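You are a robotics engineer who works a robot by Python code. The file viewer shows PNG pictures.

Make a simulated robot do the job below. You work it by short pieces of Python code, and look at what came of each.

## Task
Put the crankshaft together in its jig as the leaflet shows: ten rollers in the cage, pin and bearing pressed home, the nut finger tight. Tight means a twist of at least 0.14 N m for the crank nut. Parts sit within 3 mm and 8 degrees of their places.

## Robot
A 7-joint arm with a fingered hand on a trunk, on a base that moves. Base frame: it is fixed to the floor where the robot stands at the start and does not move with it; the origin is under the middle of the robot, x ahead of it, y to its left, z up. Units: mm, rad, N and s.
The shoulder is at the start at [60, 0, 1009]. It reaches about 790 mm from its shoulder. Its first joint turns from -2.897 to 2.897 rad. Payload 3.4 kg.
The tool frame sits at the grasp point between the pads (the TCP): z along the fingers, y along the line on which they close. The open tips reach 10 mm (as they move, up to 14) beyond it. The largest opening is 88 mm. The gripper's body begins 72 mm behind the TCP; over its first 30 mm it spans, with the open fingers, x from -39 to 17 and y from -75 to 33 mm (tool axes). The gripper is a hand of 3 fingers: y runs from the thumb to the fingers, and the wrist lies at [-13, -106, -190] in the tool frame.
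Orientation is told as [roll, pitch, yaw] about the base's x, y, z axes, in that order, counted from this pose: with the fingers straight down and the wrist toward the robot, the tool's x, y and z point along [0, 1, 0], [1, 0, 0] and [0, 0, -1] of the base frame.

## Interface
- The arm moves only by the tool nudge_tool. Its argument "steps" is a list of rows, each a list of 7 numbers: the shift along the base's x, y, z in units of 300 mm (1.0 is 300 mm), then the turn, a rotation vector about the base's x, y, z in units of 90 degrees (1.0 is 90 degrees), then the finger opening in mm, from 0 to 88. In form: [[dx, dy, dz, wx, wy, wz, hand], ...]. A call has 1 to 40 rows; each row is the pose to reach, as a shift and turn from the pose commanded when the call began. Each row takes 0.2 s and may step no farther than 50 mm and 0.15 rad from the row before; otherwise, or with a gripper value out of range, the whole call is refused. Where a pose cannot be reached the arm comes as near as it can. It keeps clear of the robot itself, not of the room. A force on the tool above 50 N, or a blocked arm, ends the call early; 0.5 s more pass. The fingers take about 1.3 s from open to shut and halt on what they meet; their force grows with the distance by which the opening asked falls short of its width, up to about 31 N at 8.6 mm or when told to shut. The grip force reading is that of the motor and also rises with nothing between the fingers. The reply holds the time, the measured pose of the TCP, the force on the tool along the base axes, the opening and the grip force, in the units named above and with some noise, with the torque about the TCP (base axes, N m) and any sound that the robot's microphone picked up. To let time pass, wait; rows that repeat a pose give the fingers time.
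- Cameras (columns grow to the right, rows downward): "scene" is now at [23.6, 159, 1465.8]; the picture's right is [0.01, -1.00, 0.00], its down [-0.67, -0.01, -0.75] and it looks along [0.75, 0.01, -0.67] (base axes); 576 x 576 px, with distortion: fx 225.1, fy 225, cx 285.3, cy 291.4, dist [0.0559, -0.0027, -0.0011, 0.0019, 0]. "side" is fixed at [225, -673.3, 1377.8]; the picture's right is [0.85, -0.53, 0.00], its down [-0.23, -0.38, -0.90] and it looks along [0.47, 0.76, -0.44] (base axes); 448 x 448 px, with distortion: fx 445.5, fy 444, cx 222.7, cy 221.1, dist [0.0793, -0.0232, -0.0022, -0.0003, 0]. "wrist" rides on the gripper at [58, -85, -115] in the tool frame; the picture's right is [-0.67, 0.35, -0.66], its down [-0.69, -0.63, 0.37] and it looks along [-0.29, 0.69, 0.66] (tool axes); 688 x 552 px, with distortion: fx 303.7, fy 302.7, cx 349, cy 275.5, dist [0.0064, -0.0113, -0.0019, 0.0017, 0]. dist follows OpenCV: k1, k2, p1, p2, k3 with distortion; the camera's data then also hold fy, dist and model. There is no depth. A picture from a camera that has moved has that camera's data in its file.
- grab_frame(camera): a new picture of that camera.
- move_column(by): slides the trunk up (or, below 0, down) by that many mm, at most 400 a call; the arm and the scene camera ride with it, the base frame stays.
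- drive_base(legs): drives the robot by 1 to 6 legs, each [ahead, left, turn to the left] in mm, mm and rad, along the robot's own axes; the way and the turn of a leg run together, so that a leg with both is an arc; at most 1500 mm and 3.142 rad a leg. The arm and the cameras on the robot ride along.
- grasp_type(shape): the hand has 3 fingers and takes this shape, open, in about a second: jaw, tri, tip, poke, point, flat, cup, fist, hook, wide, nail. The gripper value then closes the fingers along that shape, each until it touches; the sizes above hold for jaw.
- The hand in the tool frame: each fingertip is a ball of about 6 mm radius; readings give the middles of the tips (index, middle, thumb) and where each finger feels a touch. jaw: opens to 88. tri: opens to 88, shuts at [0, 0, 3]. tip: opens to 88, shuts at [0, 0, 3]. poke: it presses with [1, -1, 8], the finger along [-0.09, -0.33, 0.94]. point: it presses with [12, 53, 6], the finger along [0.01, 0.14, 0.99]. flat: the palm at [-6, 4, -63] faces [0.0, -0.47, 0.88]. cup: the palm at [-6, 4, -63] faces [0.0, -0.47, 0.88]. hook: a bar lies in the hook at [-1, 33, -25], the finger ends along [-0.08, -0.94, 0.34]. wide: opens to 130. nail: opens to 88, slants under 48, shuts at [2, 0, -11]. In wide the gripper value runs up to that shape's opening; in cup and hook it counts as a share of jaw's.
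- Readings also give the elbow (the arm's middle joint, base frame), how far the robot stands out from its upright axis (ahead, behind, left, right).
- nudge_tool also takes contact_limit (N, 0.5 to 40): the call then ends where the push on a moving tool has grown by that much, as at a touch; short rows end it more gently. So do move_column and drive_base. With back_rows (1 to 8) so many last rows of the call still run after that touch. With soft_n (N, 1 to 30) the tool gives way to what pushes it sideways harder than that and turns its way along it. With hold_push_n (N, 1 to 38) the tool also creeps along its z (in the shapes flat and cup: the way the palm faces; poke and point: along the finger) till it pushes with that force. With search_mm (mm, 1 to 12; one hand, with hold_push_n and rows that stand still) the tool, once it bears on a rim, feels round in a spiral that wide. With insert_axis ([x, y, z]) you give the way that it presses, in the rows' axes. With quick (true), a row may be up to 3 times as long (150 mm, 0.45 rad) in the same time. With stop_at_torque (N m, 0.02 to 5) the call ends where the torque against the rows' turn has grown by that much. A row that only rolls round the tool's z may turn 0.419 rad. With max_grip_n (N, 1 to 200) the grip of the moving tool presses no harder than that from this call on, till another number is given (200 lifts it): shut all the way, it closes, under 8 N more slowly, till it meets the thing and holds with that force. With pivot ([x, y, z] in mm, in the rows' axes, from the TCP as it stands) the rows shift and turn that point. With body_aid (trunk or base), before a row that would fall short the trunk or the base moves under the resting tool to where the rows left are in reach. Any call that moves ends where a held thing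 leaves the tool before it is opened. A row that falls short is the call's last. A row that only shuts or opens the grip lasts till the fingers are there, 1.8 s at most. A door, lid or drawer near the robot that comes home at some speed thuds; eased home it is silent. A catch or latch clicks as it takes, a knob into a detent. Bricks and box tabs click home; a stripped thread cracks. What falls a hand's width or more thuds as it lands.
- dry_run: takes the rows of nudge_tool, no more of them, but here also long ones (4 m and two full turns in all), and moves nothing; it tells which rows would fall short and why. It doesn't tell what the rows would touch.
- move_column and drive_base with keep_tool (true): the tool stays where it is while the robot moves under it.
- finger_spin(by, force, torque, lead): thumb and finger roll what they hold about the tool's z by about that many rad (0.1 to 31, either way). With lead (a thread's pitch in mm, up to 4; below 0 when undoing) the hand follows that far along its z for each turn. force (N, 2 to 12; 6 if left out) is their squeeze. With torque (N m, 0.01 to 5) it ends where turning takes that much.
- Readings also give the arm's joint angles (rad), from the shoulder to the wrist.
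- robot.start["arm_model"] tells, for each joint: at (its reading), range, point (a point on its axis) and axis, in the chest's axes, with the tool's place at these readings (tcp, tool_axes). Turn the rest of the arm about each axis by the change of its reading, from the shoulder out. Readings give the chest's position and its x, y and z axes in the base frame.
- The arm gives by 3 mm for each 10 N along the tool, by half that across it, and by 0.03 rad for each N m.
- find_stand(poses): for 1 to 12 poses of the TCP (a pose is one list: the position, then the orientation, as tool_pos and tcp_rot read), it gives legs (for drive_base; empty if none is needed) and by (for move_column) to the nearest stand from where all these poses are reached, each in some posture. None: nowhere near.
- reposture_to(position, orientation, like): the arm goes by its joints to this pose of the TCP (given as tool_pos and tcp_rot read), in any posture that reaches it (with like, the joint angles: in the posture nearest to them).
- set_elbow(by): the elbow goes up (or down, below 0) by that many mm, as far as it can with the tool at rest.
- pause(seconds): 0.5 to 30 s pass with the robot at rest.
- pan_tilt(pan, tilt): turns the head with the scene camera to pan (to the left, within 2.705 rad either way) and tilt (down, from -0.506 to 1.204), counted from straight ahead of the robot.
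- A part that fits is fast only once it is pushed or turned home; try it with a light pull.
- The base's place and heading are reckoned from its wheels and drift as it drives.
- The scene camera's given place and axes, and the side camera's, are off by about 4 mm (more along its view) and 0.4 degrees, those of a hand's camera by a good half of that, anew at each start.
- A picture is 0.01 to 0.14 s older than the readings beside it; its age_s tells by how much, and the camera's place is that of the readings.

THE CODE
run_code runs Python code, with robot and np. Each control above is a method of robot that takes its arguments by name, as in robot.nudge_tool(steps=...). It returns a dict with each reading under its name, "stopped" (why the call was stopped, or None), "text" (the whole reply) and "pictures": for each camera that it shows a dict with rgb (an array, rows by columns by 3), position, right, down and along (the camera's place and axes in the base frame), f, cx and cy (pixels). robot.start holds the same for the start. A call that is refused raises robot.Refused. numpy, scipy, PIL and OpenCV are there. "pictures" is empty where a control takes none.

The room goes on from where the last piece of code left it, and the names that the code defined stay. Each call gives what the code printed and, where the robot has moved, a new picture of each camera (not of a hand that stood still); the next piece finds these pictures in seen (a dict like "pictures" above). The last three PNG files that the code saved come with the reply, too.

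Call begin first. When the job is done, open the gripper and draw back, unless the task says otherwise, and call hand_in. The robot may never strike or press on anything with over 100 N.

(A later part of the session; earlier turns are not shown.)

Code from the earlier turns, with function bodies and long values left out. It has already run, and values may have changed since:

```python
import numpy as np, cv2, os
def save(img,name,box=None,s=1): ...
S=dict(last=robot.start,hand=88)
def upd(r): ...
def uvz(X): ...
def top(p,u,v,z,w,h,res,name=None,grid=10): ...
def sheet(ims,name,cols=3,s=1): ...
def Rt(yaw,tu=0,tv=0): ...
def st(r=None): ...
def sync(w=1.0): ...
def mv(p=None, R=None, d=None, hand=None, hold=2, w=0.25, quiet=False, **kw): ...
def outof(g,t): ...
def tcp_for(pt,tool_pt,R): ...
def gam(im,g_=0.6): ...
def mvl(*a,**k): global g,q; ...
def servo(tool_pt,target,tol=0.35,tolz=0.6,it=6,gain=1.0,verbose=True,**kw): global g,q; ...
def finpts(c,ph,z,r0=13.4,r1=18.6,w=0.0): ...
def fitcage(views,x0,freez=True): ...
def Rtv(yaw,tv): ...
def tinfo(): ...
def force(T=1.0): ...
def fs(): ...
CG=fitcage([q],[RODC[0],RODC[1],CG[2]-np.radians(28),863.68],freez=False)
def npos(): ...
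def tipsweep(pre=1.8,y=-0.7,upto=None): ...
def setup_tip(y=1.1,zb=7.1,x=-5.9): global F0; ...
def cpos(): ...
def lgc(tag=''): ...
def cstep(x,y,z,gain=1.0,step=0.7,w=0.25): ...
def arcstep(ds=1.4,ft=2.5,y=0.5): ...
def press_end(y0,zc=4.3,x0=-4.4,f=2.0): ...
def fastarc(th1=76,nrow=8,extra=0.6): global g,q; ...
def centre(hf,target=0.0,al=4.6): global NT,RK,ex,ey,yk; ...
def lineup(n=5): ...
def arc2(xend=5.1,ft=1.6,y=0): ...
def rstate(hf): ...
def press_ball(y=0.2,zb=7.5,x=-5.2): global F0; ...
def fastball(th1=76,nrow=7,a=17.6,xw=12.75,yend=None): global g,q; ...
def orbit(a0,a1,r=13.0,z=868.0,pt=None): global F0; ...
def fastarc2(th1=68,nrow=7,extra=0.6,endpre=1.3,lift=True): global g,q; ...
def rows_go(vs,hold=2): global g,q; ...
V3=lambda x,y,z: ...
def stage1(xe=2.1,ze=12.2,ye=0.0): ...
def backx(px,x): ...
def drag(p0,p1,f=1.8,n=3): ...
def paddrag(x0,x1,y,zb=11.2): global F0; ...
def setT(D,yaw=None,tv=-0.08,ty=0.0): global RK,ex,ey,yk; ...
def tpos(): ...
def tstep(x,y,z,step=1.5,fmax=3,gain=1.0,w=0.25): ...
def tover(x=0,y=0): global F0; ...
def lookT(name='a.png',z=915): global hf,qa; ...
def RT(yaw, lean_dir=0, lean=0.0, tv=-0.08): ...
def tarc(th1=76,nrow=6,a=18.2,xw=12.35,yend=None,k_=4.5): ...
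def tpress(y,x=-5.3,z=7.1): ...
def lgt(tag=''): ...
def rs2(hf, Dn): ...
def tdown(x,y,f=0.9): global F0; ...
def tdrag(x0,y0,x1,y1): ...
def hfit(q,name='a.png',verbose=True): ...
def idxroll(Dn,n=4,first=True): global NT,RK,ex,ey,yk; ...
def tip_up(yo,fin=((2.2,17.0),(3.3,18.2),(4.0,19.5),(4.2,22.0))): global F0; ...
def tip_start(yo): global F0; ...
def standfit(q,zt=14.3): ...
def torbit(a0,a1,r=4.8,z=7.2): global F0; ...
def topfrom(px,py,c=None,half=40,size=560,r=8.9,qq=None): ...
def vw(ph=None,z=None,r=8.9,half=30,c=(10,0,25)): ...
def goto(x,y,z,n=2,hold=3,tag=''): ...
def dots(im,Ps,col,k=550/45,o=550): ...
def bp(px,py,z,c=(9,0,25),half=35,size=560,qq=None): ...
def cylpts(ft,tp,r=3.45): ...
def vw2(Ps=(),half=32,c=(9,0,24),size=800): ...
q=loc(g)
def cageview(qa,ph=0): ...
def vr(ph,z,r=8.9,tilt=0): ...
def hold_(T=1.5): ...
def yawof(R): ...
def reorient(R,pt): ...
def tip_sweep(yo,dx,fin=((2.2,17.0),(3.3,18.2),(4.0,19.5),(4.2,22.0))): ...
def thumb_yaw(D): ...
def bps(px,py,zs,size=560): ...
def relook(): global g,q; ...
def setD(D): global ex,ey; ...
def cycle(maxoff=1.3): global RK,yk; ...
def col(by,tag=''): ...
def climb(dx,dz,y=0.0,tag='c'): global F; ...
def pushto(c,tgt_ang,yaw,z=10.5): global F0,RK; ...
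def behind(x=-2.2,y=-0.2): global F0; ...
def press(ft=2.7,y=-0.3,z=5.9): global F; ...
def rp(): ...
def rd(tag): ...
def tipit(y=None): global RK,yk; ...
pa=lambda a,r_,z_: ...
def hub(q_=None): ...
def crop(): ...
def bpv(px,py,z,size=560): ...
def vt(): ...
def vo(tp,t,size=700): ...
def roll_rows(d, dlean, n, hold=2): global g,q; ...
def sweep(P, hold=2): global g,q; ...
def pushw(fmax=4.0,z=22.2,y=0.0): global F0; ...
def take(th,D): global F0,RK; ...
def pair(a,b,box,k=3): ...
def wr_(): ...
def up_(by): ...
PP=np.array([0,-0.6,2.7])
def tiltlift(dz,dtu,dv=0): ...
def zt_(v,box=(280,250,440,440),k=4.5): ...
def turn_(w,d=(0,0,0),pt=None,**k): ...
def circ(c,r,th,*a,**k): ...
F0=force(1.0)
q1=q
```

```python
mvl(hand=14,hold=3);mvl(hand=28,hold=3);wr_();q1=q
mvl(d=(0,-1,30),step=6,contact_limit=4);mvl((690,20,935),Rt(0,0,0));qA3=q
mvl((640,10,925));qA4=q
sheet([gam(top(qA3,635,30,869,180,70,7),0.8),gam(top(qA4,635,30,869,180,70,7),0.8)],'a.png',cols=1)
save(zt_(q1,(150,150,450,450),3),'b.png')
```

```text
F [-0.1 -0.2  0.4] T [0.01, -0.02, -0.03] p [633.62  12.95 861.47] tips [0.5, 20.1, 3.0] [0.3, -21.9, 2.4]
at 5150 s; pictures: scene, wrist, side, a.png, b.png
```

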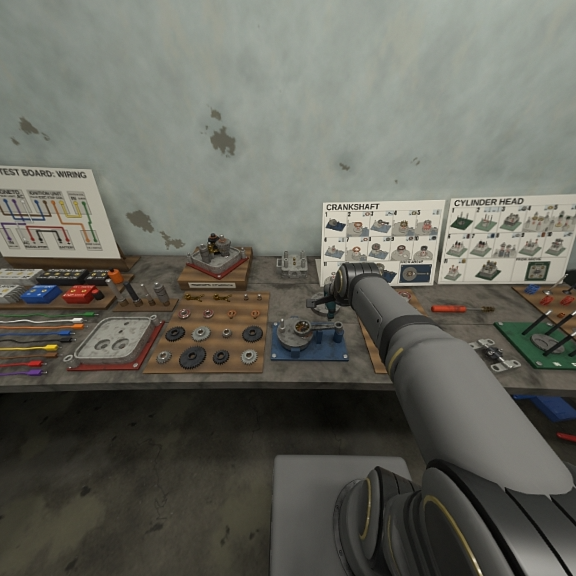

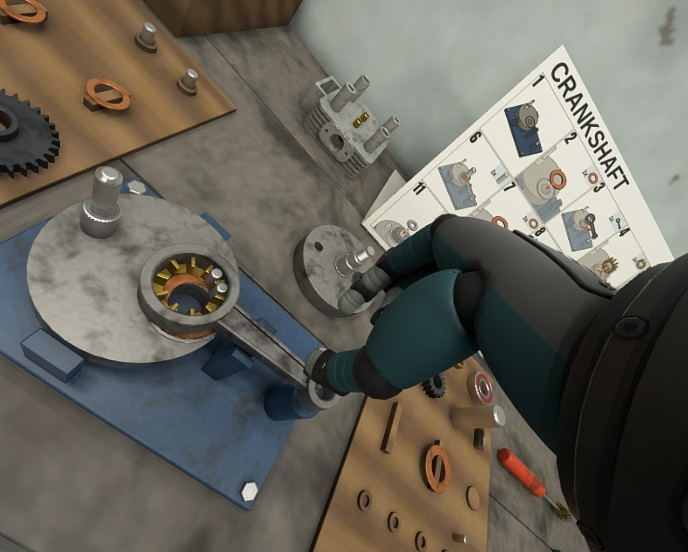

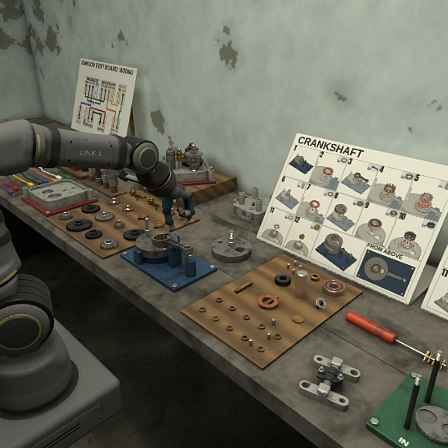

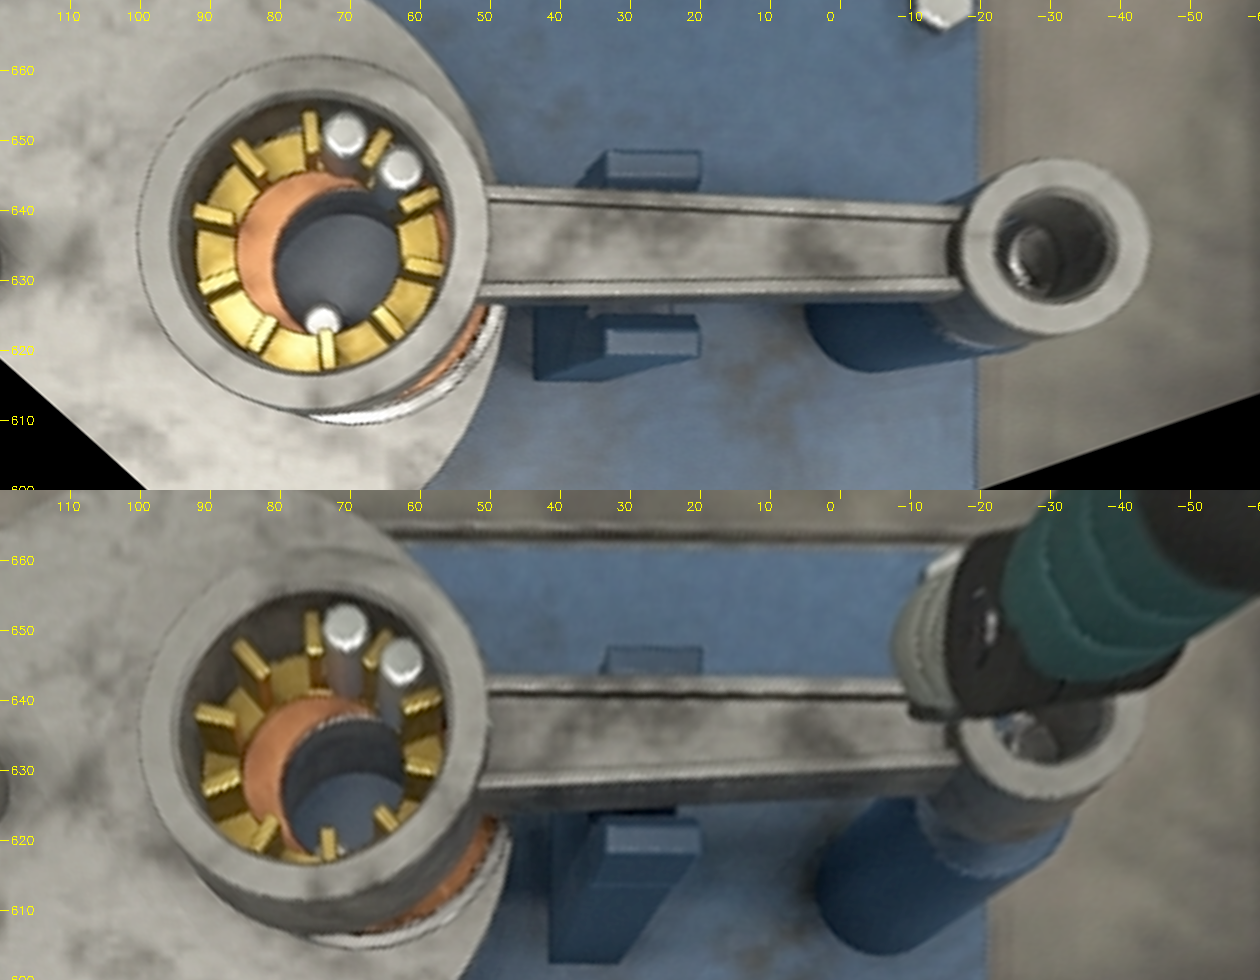

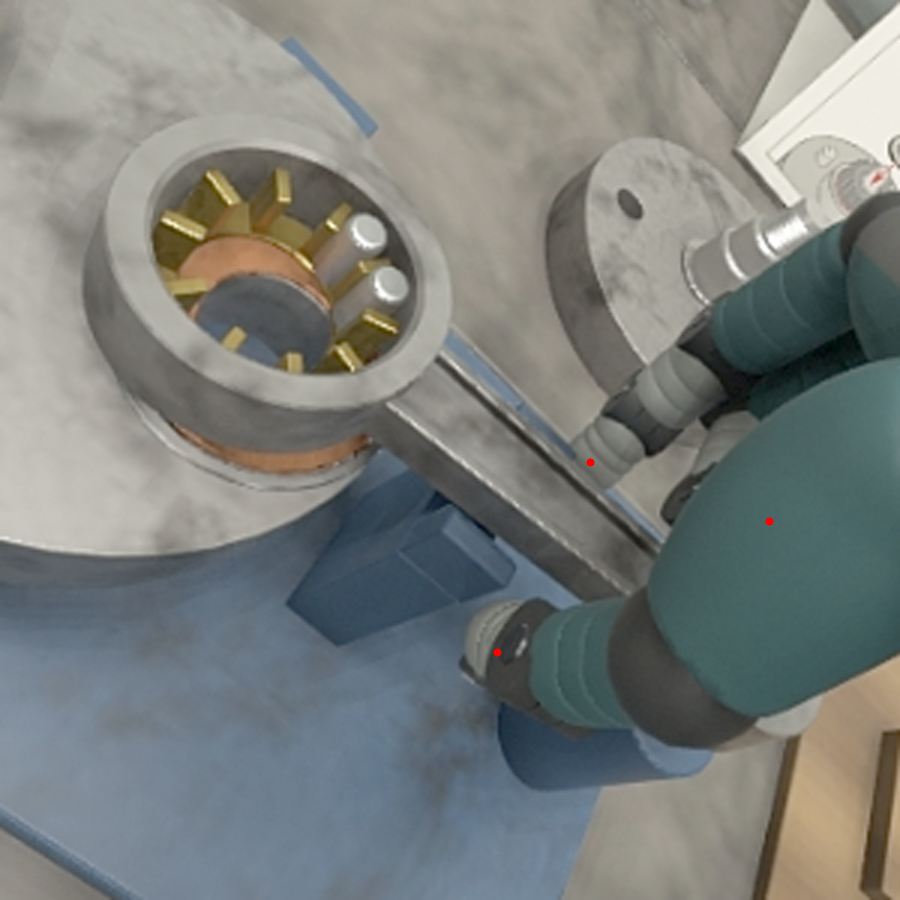

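```python
R_=Rt(0,-0.12,0);GR=np.array([635.3,42.0,862.5]);mvl(tcp_for(GR+[0,0,35],PP,R_),R_,hand=26);mvl(d=GR+[0,0,18]-outof(q,PP),step=10)
servo(PP,GR+[0,0,17],tol=0.6,tolz=1.5,it=3,verbose=False);F0=force(1.2)
mvl(d=GR-outof(q,PP),step=4,contact_limit=3);servo(PP,GR,tol=0.6,tolz=0.8,it=3,contact_limit=3)
mvl(hand=4,max_grip_n=12,hold=5);st();wr_();st();qG=q
up_(4);st()
pair(qG,q,(190,180,470,460),2.5)
```

```text
err [-0.72 -0.16 -0.93] sig 0.05
  err [-0.2   0.3   0.15] sig 0.05
t 5157.7 gap 11.9 grip 11.8 tips [[0.2, 10.0, 2.1], [-6.2, -2.0, -47.3], [0.2, -13.4, 2.9]] touch [[1.2, 7.8, 2.7], None, [0.1, -8.8, 3.1]] F [-1.43, -0.53, 0.0] T [-0.01, 0.02, -0.03] stop None
F [-2.3 -0.9 -0. ] T [-0.03, 0.0, -0.02] p [634.81  41.56 862.13] tips [0.2, 10.0, 2.1] [0.2, -13.4, 2.9]
t 5158.5 gap 11.9 grip 12.2 tips [[0.2, 10.0, 2.1], [-6.3, -1.6, -48.6], [0.2, -13.4, 2.9]] touch [[0.7, 6.7, 3.4], None, [0.4, -9.2, 3.2]] F [-2.44, -0.83, -0.07] T [-0.03, 0.0, -0.02] stop None
F [ 0.  -0.1 -2.1] T [0.03, -0.05, -0.01] p [635.49  41.57 866.38] tips [0.4, 11.1, 3.0] [0.8, -12.0, 2.2]
t 5160.0 gap 12.3 grip 11.8 tips [[0.4, 11.1, 3.0], [-6.3, -1.6, -48.6], [0.8, -12.0, 2.2]] touch [[0.2, 8.1, 3.6], None, [0.9, -7.7, 2.4]] F [-0.14, -0.01, -2.12] T [0.03, -0.05, -0.01] stop None
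at 5160 s; pictures: scene, wrist, side, a.png
```

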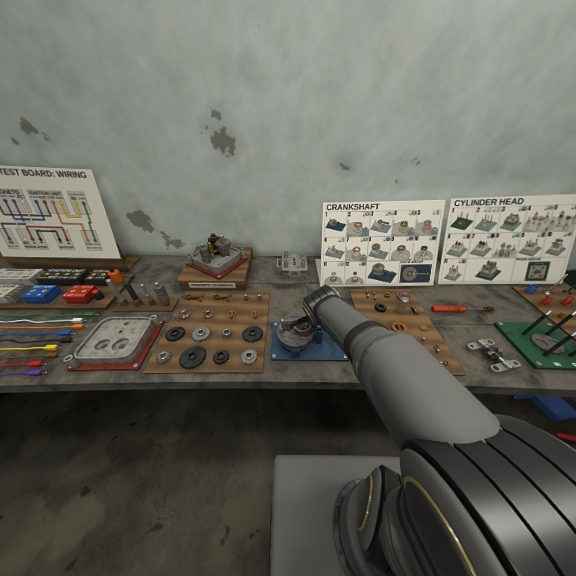

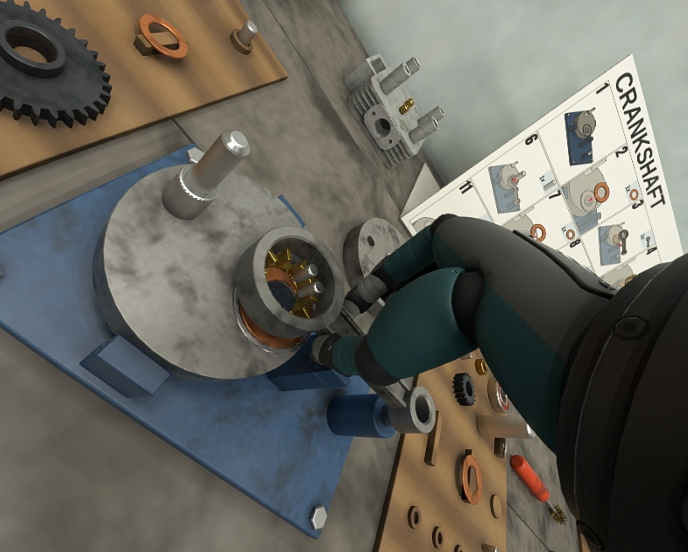

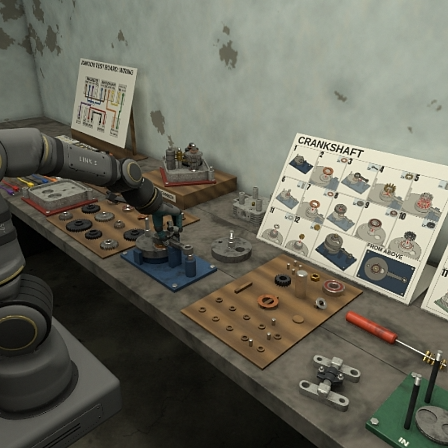

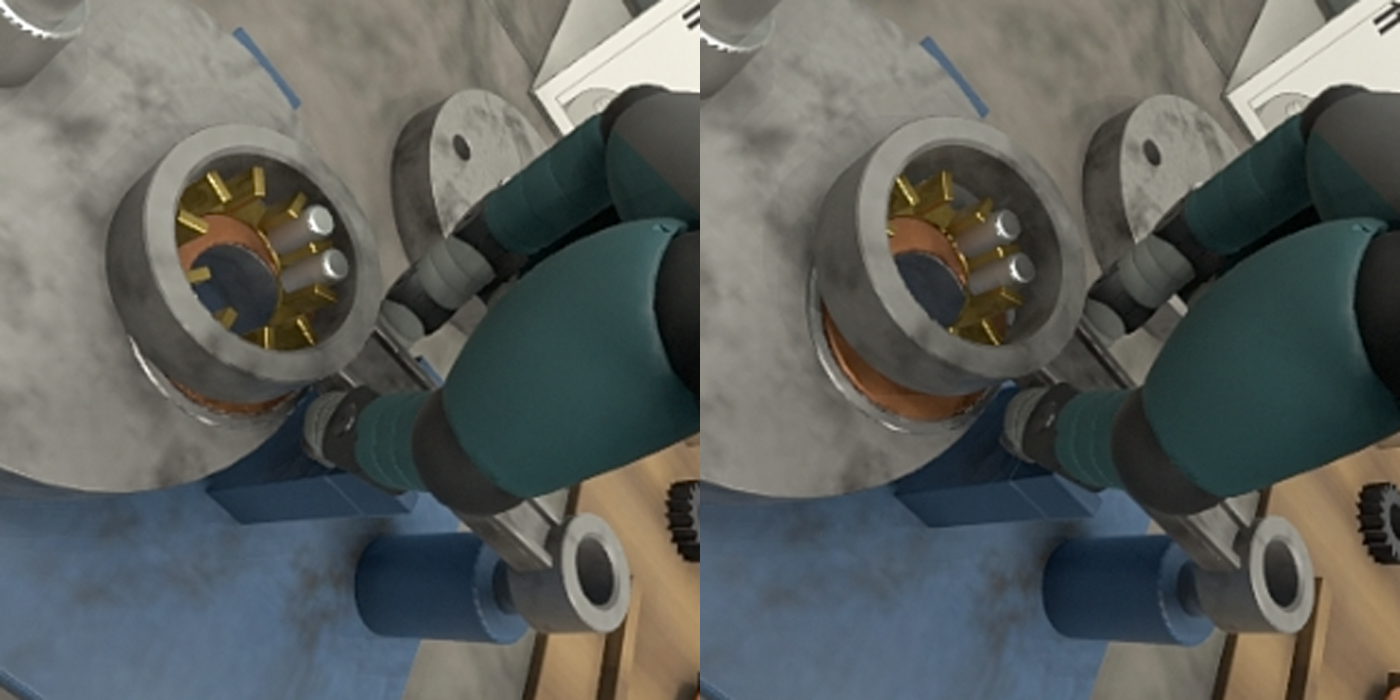

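```python
q1=q;up_(8);up_(12);st()
pair(q1,q,(190,180,470,460),2.5)
```

```text
F [ 0.3 -0.3 -2. ] T [0.03, -0.03, 0.01] p [635.35  41.51 874.86] tips [0.4, 11.1, 3.0] [0.8, -12.0, 2.2]
F [ 0.2  0.2 -2. ] T [0.0, -0.05, 0.0] p [635.71  41.68 886.94] tips [1.8, 11.3, 3.5] [-0.2, -12.1, 2.3]
t 5163.4 gap 11.8 grip 12.2 tips [[1.8, 11.3, 3.5], [-6.3, -1.6, -48.6], [-0.2, -12.1, 2.3]] touch [[0.7, 7.6, 2.7], None, [0.6, -7.8, 1.5]] F [0.04, 0.26, -2.04] T [0.0, -0.05, 0.0] stop None
at 5163 s; pictures: scene, wrist, side, a.png
```

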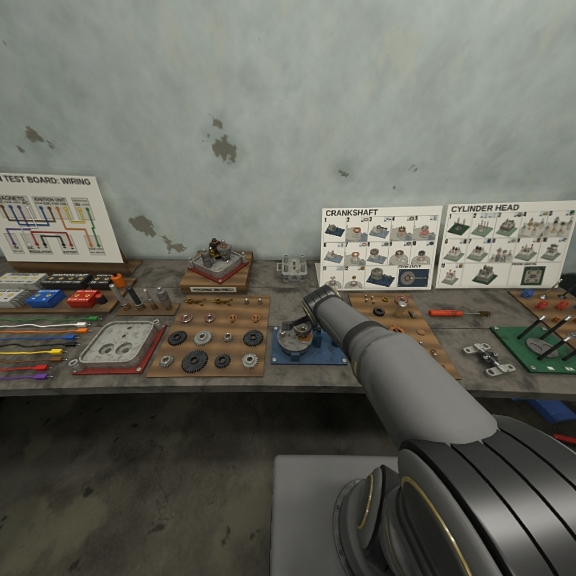

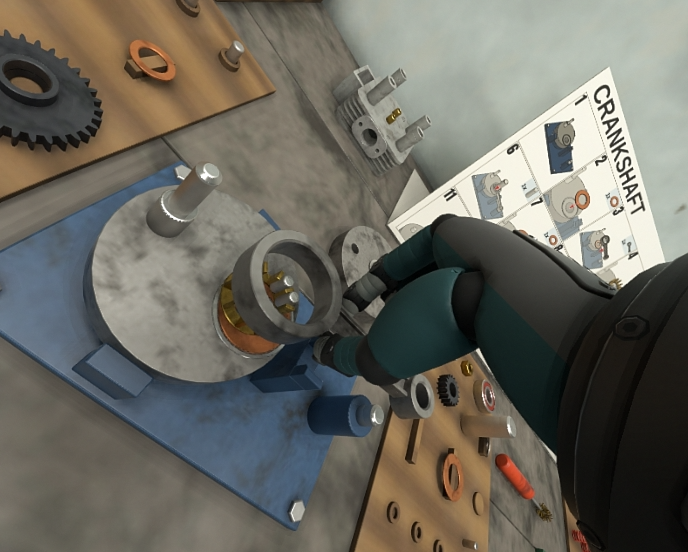

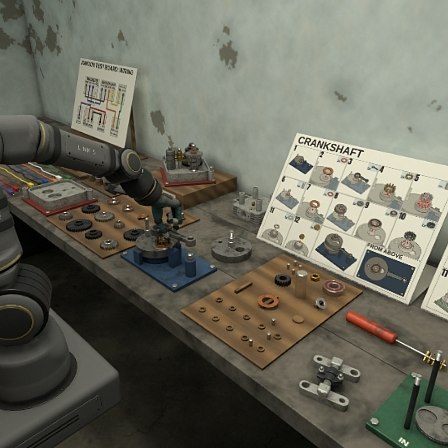

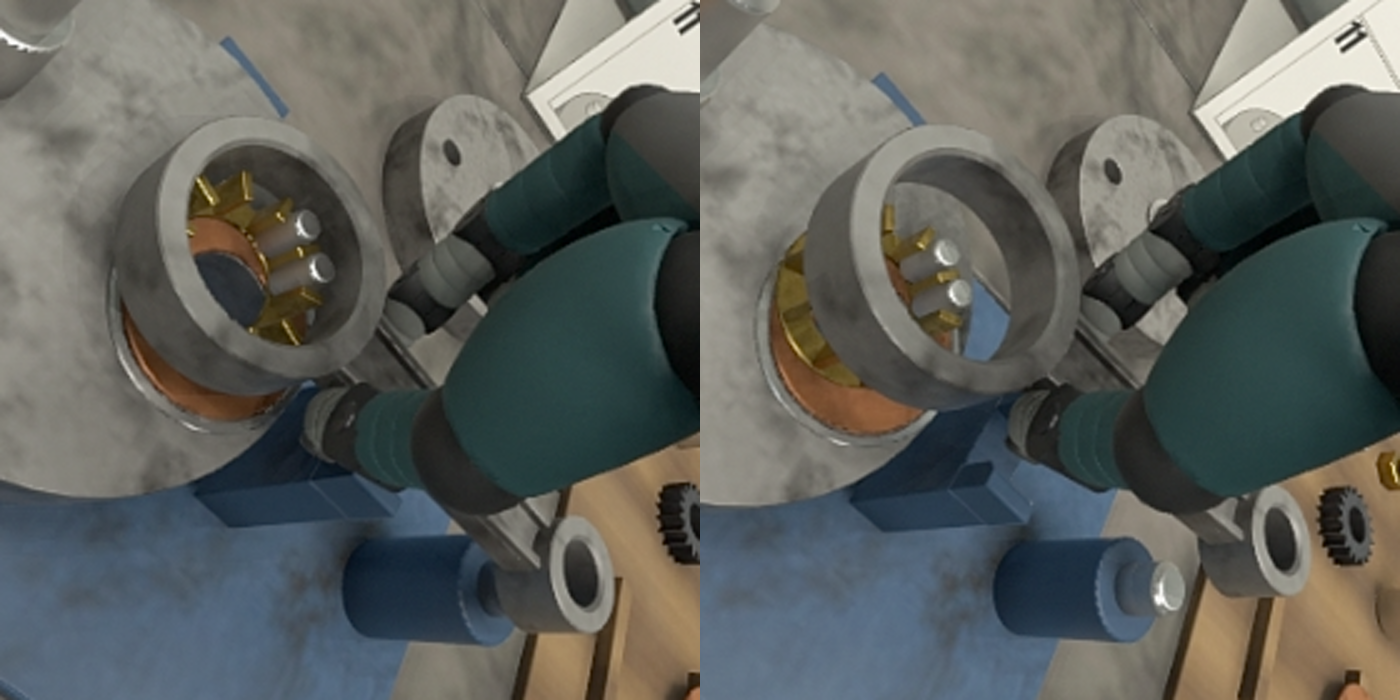

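```python
R_=Rt(0,0.05,0)
mv(tcp_for((645,42,915),PP,R_),R_,hold=0,w=0,quiet=True);mv(tcp_for((748,75,905),PP,R_),R_,hold=0,w=0,quiet=True);mvl(tcp_for((750,118,835),PP,R_),R_,hold=1,w=0)
print(outof(q,PP),q['nin']);q1=q;tinfo()
mvl(d=(0,0,-28),step=4,contact_limit=3,w=0);print(outof(q,PP),fs()-F0);tinfo()
pair(q1,q,(190,180,470,460),2.5)
```

```text
[750.37 120.19 836.02] 145
  t 5167.4 gap 12.1 grip 11.8 tips [ 1.8 11.3  3.5] [  2.7 -11.6   2.4] touch [[1.7, 8.2, 3.6], None, [1.8, -7.6, 2.1]] F [0.6, 0.4, -1.2] 
[749.36 119.35 808.49] [-0.06 -0.24 -2.11]
  t 5169.3 gap 11.2 grip 12.1 tips [ 1.8 11.3  3.5] [  1.2 -12.4   3.4] touch [[1.7, 8.3, 3.0], None, [1.1, -6.8, 2.6]] F [-0.19, -0.2, -2.14]
at 5169 s; pictures: scene, wrist, side, a.png
```

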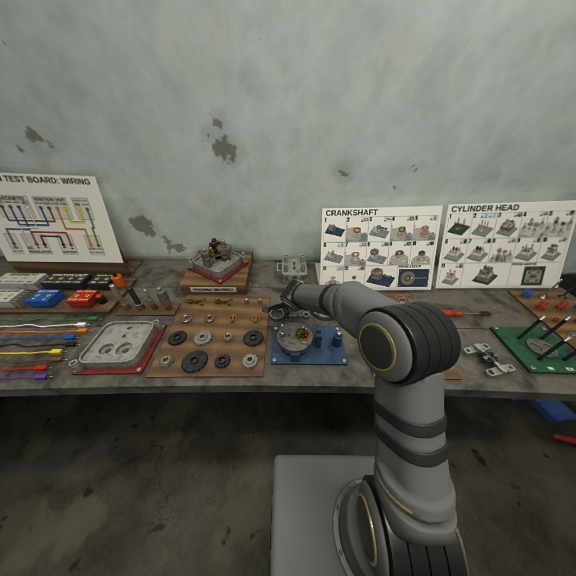

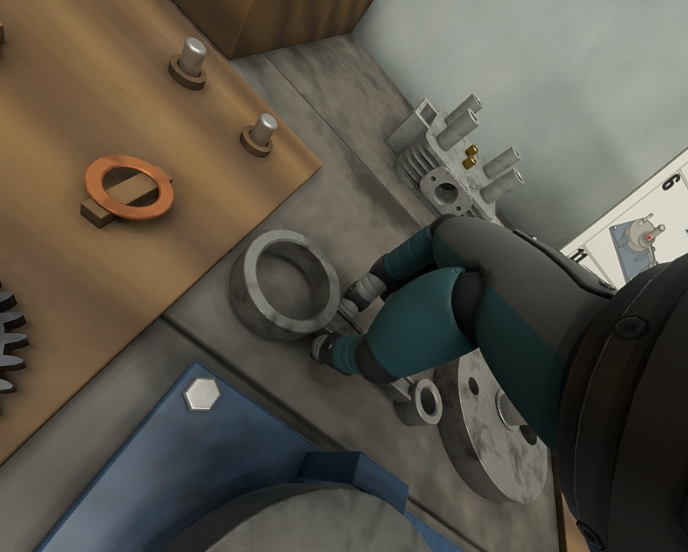

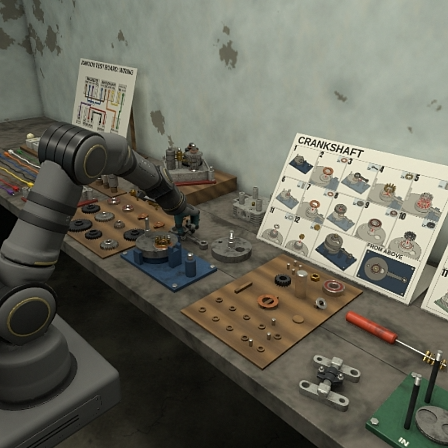

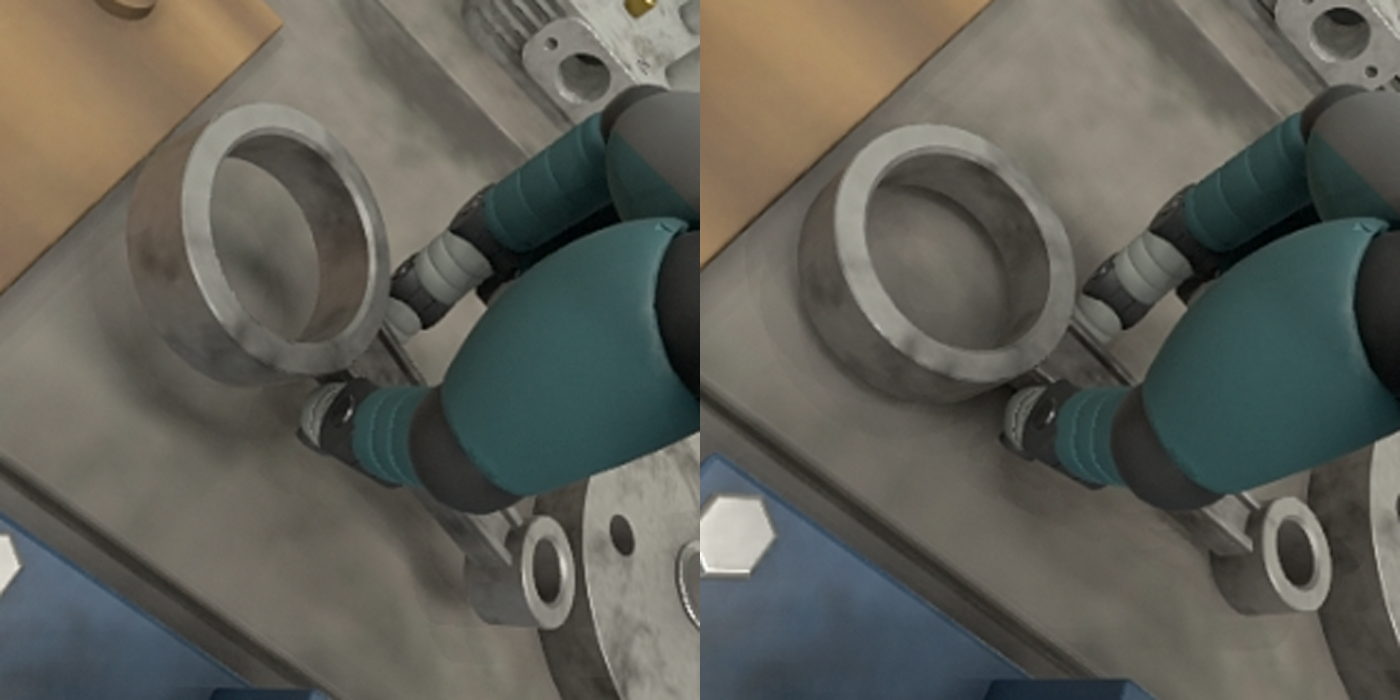

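```python
mvl(d=(0,0,-2.2),step=1,contact_limit=3,w=0);wr_()
mvl(hand=26,max_grip_n=30,hold=4);RODPARK=outof(q,PP);mvl(d=(0,0,25),step=8);mvl(d=(0,0,60));mvl((790,70,930),Rt(0,0,0));qR=q
mvl((715,15,925));qA=q;mvl((670,10,915));qB=q
sheet([gam(top(qR,750,110,815,180,80,7),0.8)],'b.png',cols=1)
sheet([gam(top(v,635,75,z,90,90,7.5,grid=5),0.8) for v,z in((qA,863.7),(qA,851.3),(qB,863.7),(qB,851.3))],'a.png',cols=2)
```

```text
at [749.8  119.29 809.71] cmd [749.98 118.93 810.43] t 5170.7 gap 11.2 grip 12.7 tips [[1.8, 11.3, 3.5], [-6.3, -1.6, -48.6], [1.2, -12.4, 3.4]] touch [[2.0, 8.1, 2.4], None, [1.0, -8.3, 3.5]] F [0.0, -0.1, -1.0] T [-0.03, -0.02, 0.01] stop stopped in row 4: the force on the tool changed by as much as was asked; the commanded pose now lies on the row's line, as far along as the tool got
F [ 0.6  0.2 -1.5] T [0.0, -0.02, 0.01] p [749.34 119.53 807.14] tips [1.8, 11.3, 3.5] [1.9, -12.1, 1.8]
at 5180 s; pictures: scene, wrist, side, b.png, a.png
```

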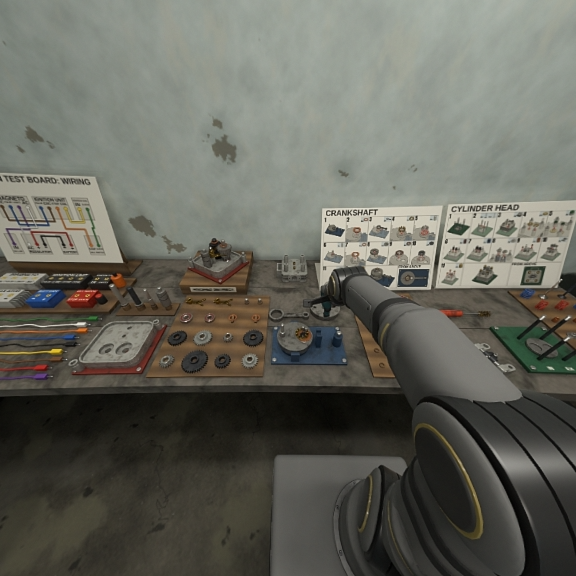

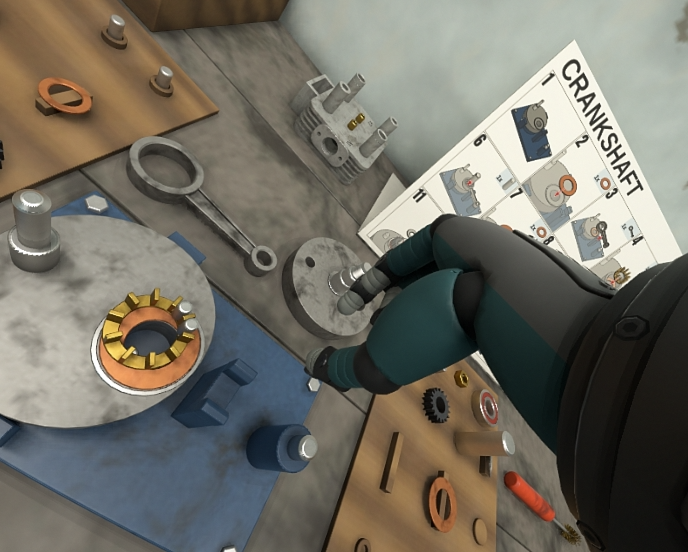

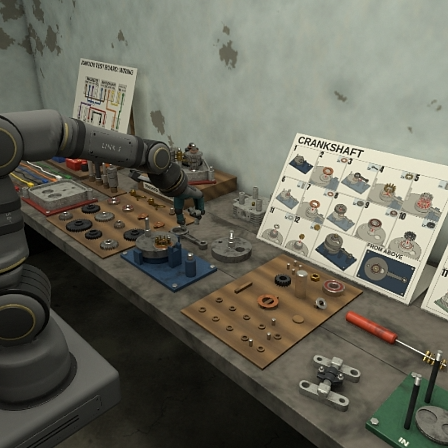

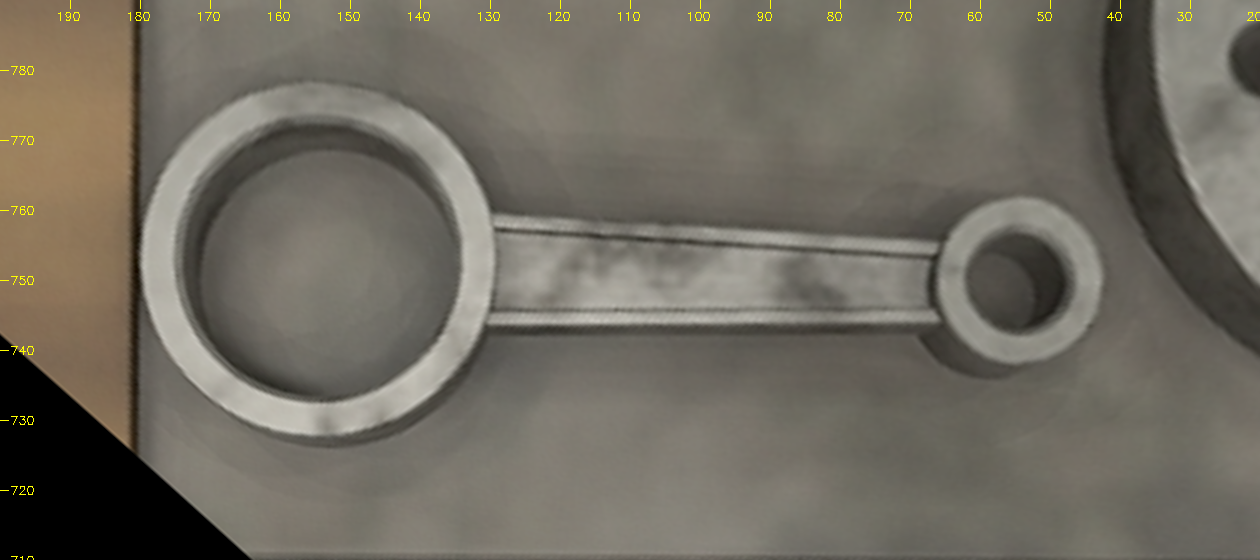

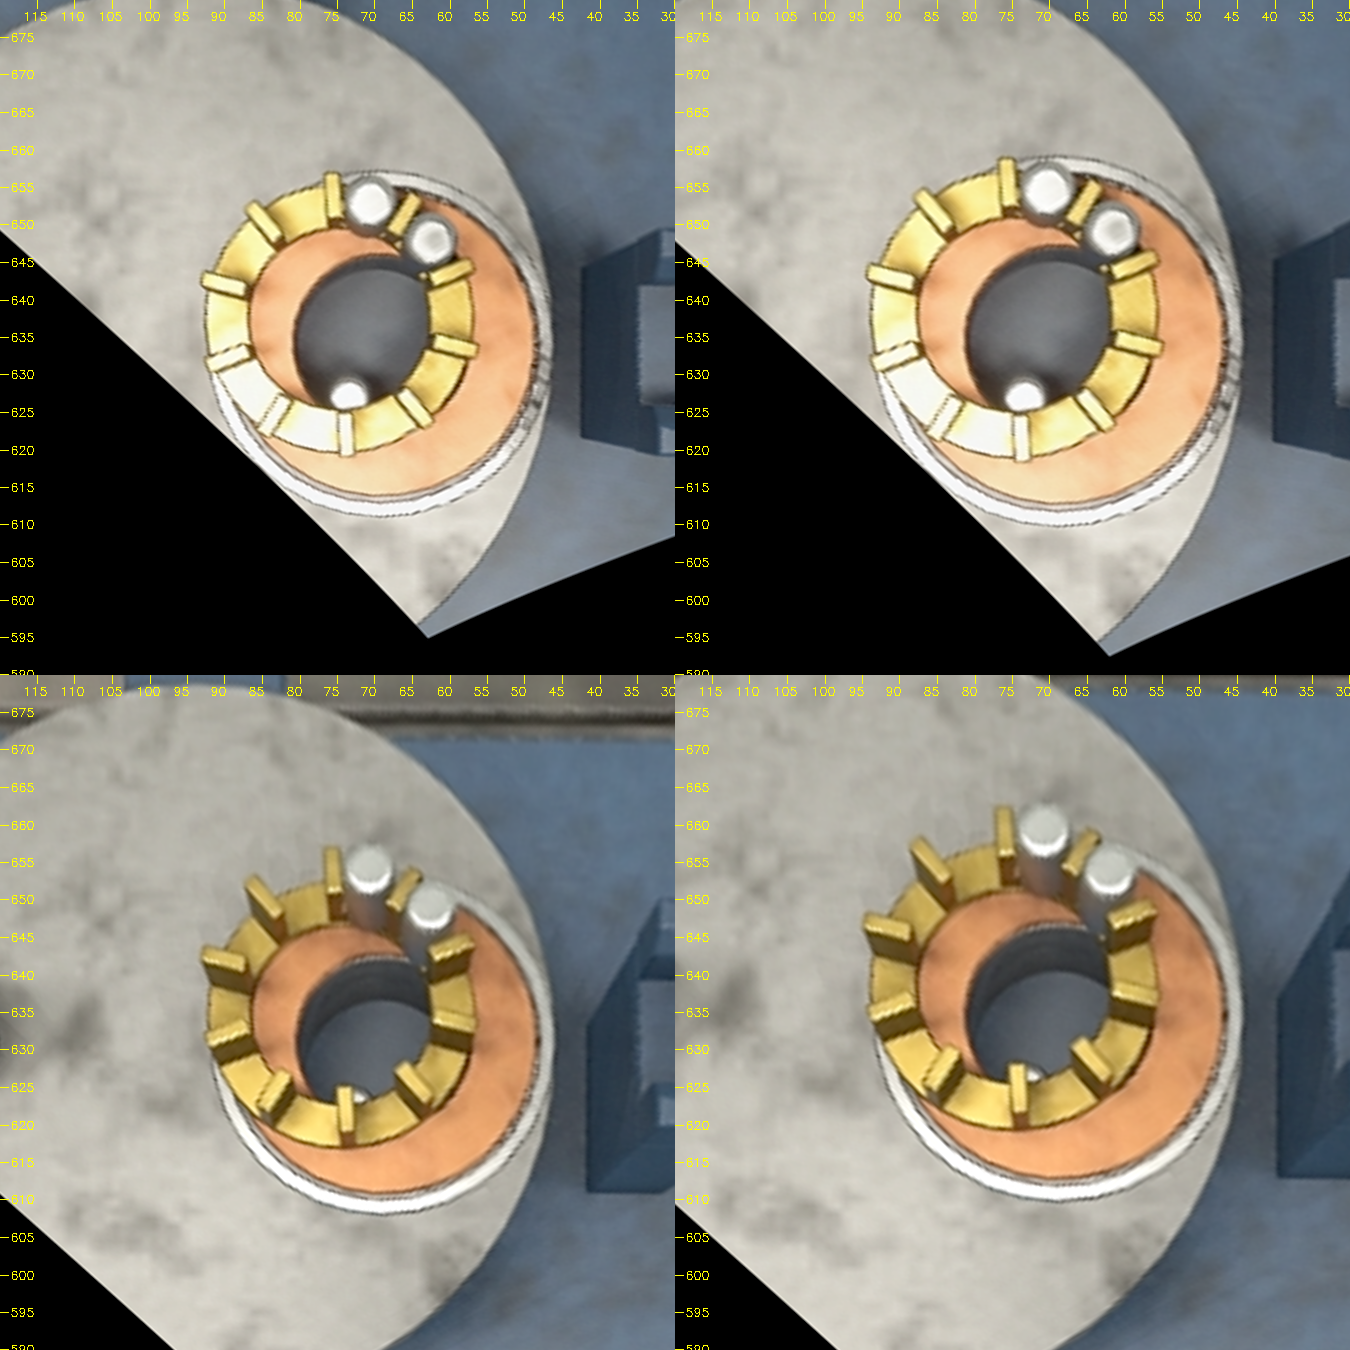

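```python
print(CG)
CGn=fitcage([qA,qB],[638.0,74.7,np.radians(2) if False else CG[2]+np.radians(3),863.7],freez=False);print(CGn,np.degrees(CGn[2]))
P=finpts(CGn[:2],CGn[2],863.7);P=np.array([uvz(x) for x in P.reshape(-1,3)]);print(sorted(set(np.round(np.degrees(np.arctan2(P[:,1]-CGn[1],P[:,0]-CGn[0]))).astype(int))))
mvl(d=(0,0,25));r=upd(robot.grasp_type(shape='nail'));S['hand']=88;sync();mvl(hand=44,hold=3,max_grip_n=20);st()
```

```text
[635.47  68.73   0.8  863.68]
[638.47  74.58   0.88 863.7 ] 50.646144660455846
[np.int64(-165), np.int64(-129), np.int64(-93), np.int64(-57), np.int64(-21), np.int64(15), np.int64(51), np.int64(87), np.int64(123), np.int64(159)]
t 5184.4 gap 43.1 grip 0.0 tips [[0.7, 28.4, -9.8], [-8.0, -3.2, -38.6], [1.1, -27.9, -11.1]] touch None F [-0.03, 0.06, -0.07] T [0.0, 0.01, 0.0] stop None
at 5184 s; pictures: scene, wrist, side
```

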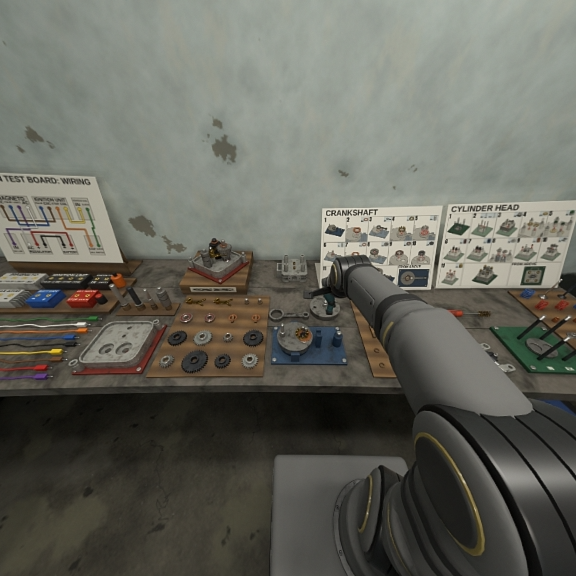

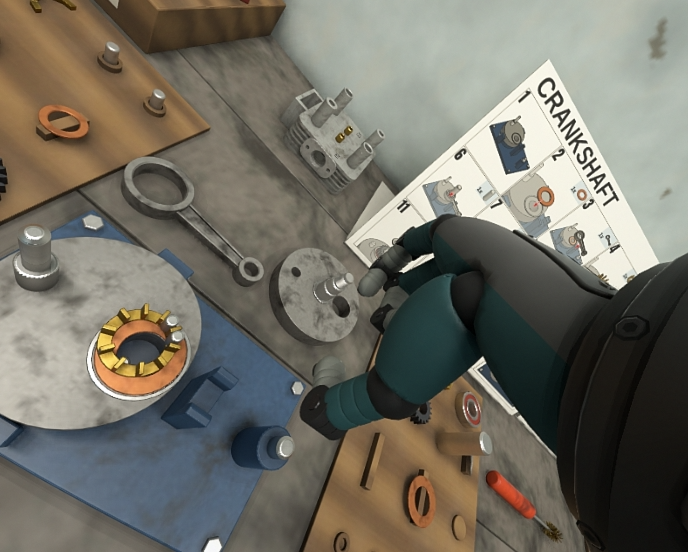

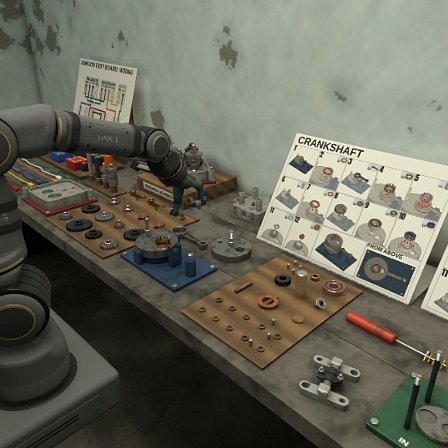

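```python
CGn=fitcage([qA,qB],[638.0,74.7,np.radians(2.5),863.7],freez=False);print(CGn,np.degrees(CGn[2]))
yc=CGn[2]+np.radians(18);R_=Rtv(yc,-0.02);NB=np.array([1.2,0.0,-10.5]);GR=np.array([CGn[0],CGn[1],860.3])
mvl(tcp_for(GR+[0,0,40],NB,R_),R_);mvl(d=GR+[0,0,17]-outof(q,NB),step=10)
servo(NB,GR+[0,0,16],tol=0.6,tolz=1.5,it=3,verbose=False);F0=force(1.0)
mvl(d=GR-outof(q,NB),step=4,contact_limit=2.5);servo(NB,GR,tol=0.5,tolz=0.5,it=4,contact_limit=2.5);q1=q;PP_tip=PP.copy();PP=NB;wr_()
mvl(hand=0,max_grip_n=4,hold=6);st();wr_();qG=q
pair(q1,q,(240,220,460,460),3)
```

```text
[638.01  74.69   0.05 863.7 ] 3.085225357847398
  err [0.8  1.37 0.25] sig 0.05
  err [ 0.11 -0.22 -0.62] sig 0.04
  err [ 0.15 -0.12 -0.59] sig 0.05
  err [-0.45  0.29  0.68] sig 0.05
  err [-0.02 -0.33 -0.13] sig 0.05
F [ 0.  -0.5 -0.4] T [-0.01, 0.02, 0.01] p [637.59  74.54 860.21] tips [0.7, 28.4, -9.8] [1.1, -27.9, -11.1]
t 5197.1 gap 20.3 grip 4.1 tips [[2.3, 10.6, -9.1], [-8.2, -2.9, -41.7], [0.6, -26.1, -10.7]] touch [[2.1, 8.4, -5.4], None, [0.8, -23.4, -7.9]] F [0.25, 0.09, 1.06] T [0.06, -0.03, -0.02] stop None
F [-0.3 -0.5  1.9] T [0.03, -0.03, 0.0] p [637.43  74.53 860.93] tips [2.0, 11.3, -8.9] [0.6, -26.1, -10.7]
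at 5198 s; pictures: scene, wrist, side, a.png
```

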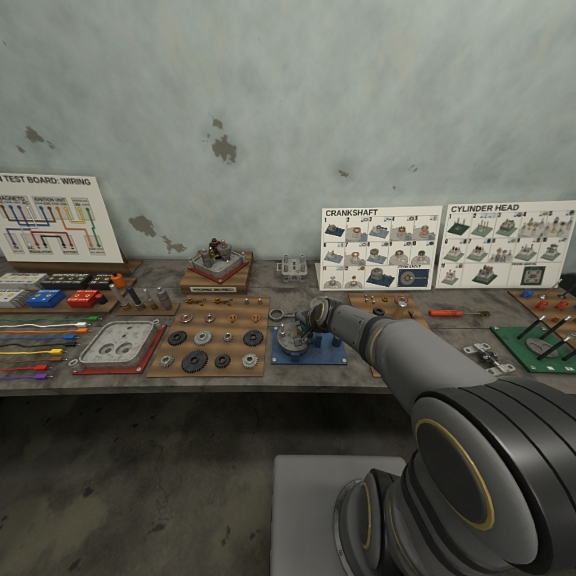

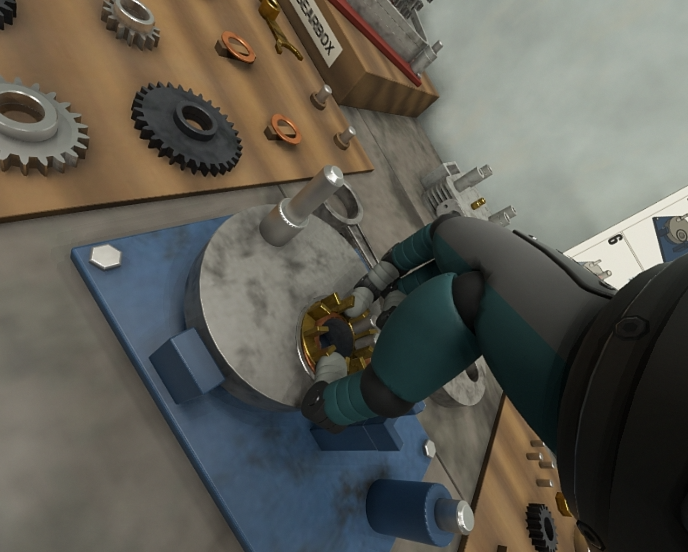

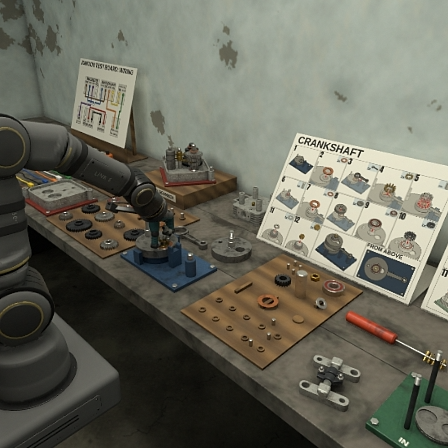

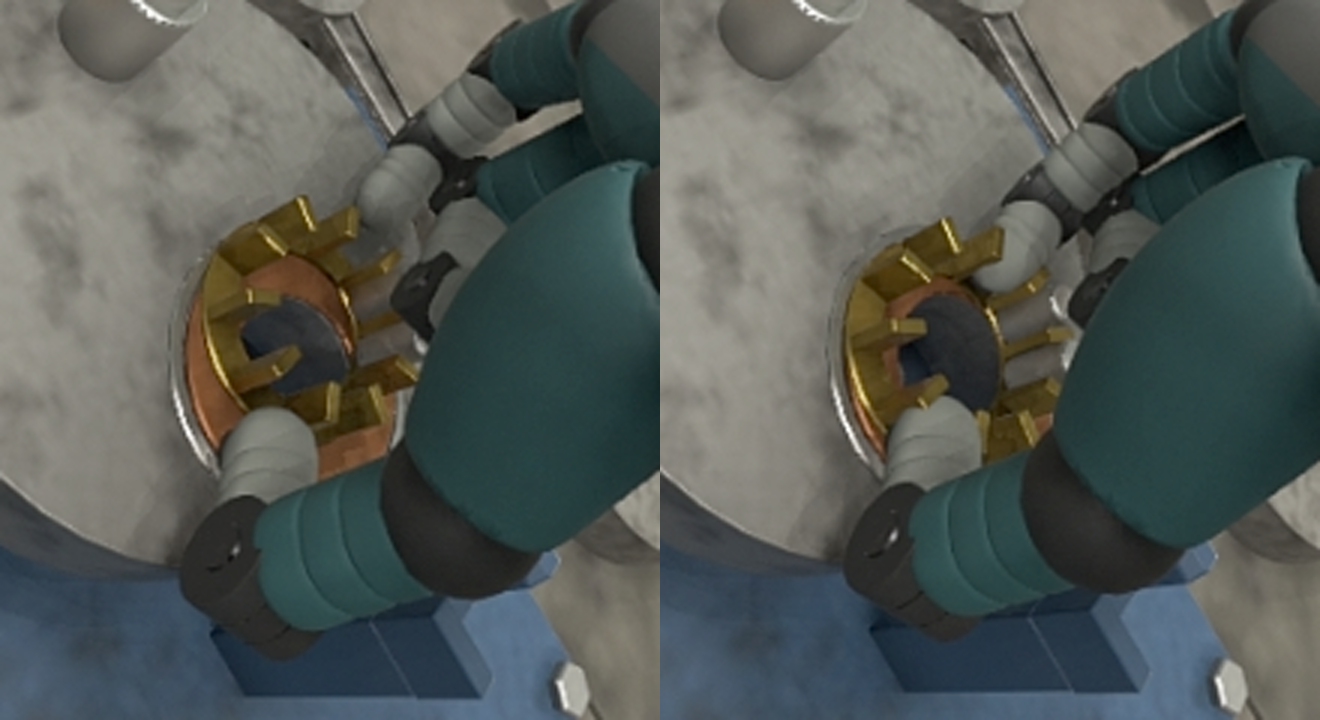

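```python
up_(4);st();q1=q;up_(8);st()
pair(q1,q,(240,220,460,460),3)
```

```text
F [ 0.3 -0.5 -0.8] T [-0.02, -0.03, -0.01] p [637.65  74.29 864.34] tips [2.0, 11.3, -8.9] [0.7, -24.8, -10.8]
t 5199.6 gap 19.6 grip 4.1 tips [[2.0, 11.3, -8.9], [-7.9, -3.2, -45.0], [0.7, -24.8, -10.8]] touch [[1.6, 8.2, -5.7], None, [1.0, -23.4, -8.3]] F [0.18, -0.08, -0.66] T [-0.02, -0.03, -0.01] stop None
F [-0.  -0.3 -0.5] T [0.02, 0.0, 0.04] p [637.78  74.65 871.81] tips [2.0, 11.3, -8.9] [0.7, -24.8, -10.8]
t 5201.3 gap 19.6 grip 3.9 tips [[2.0, 11.3, -8.9], [-7.9, -3.2, -45.0], [0.7, -24.8, -10.8]] touch [[2.4, 8.2, -6.0], None, [1.0, -23.1, -8.2]] F [-0.18, 0.08, -0.35] T [0.02, 0.0, 0.04] stop None
at 5201 s; pictures: scene, wrist, side, a.png
```

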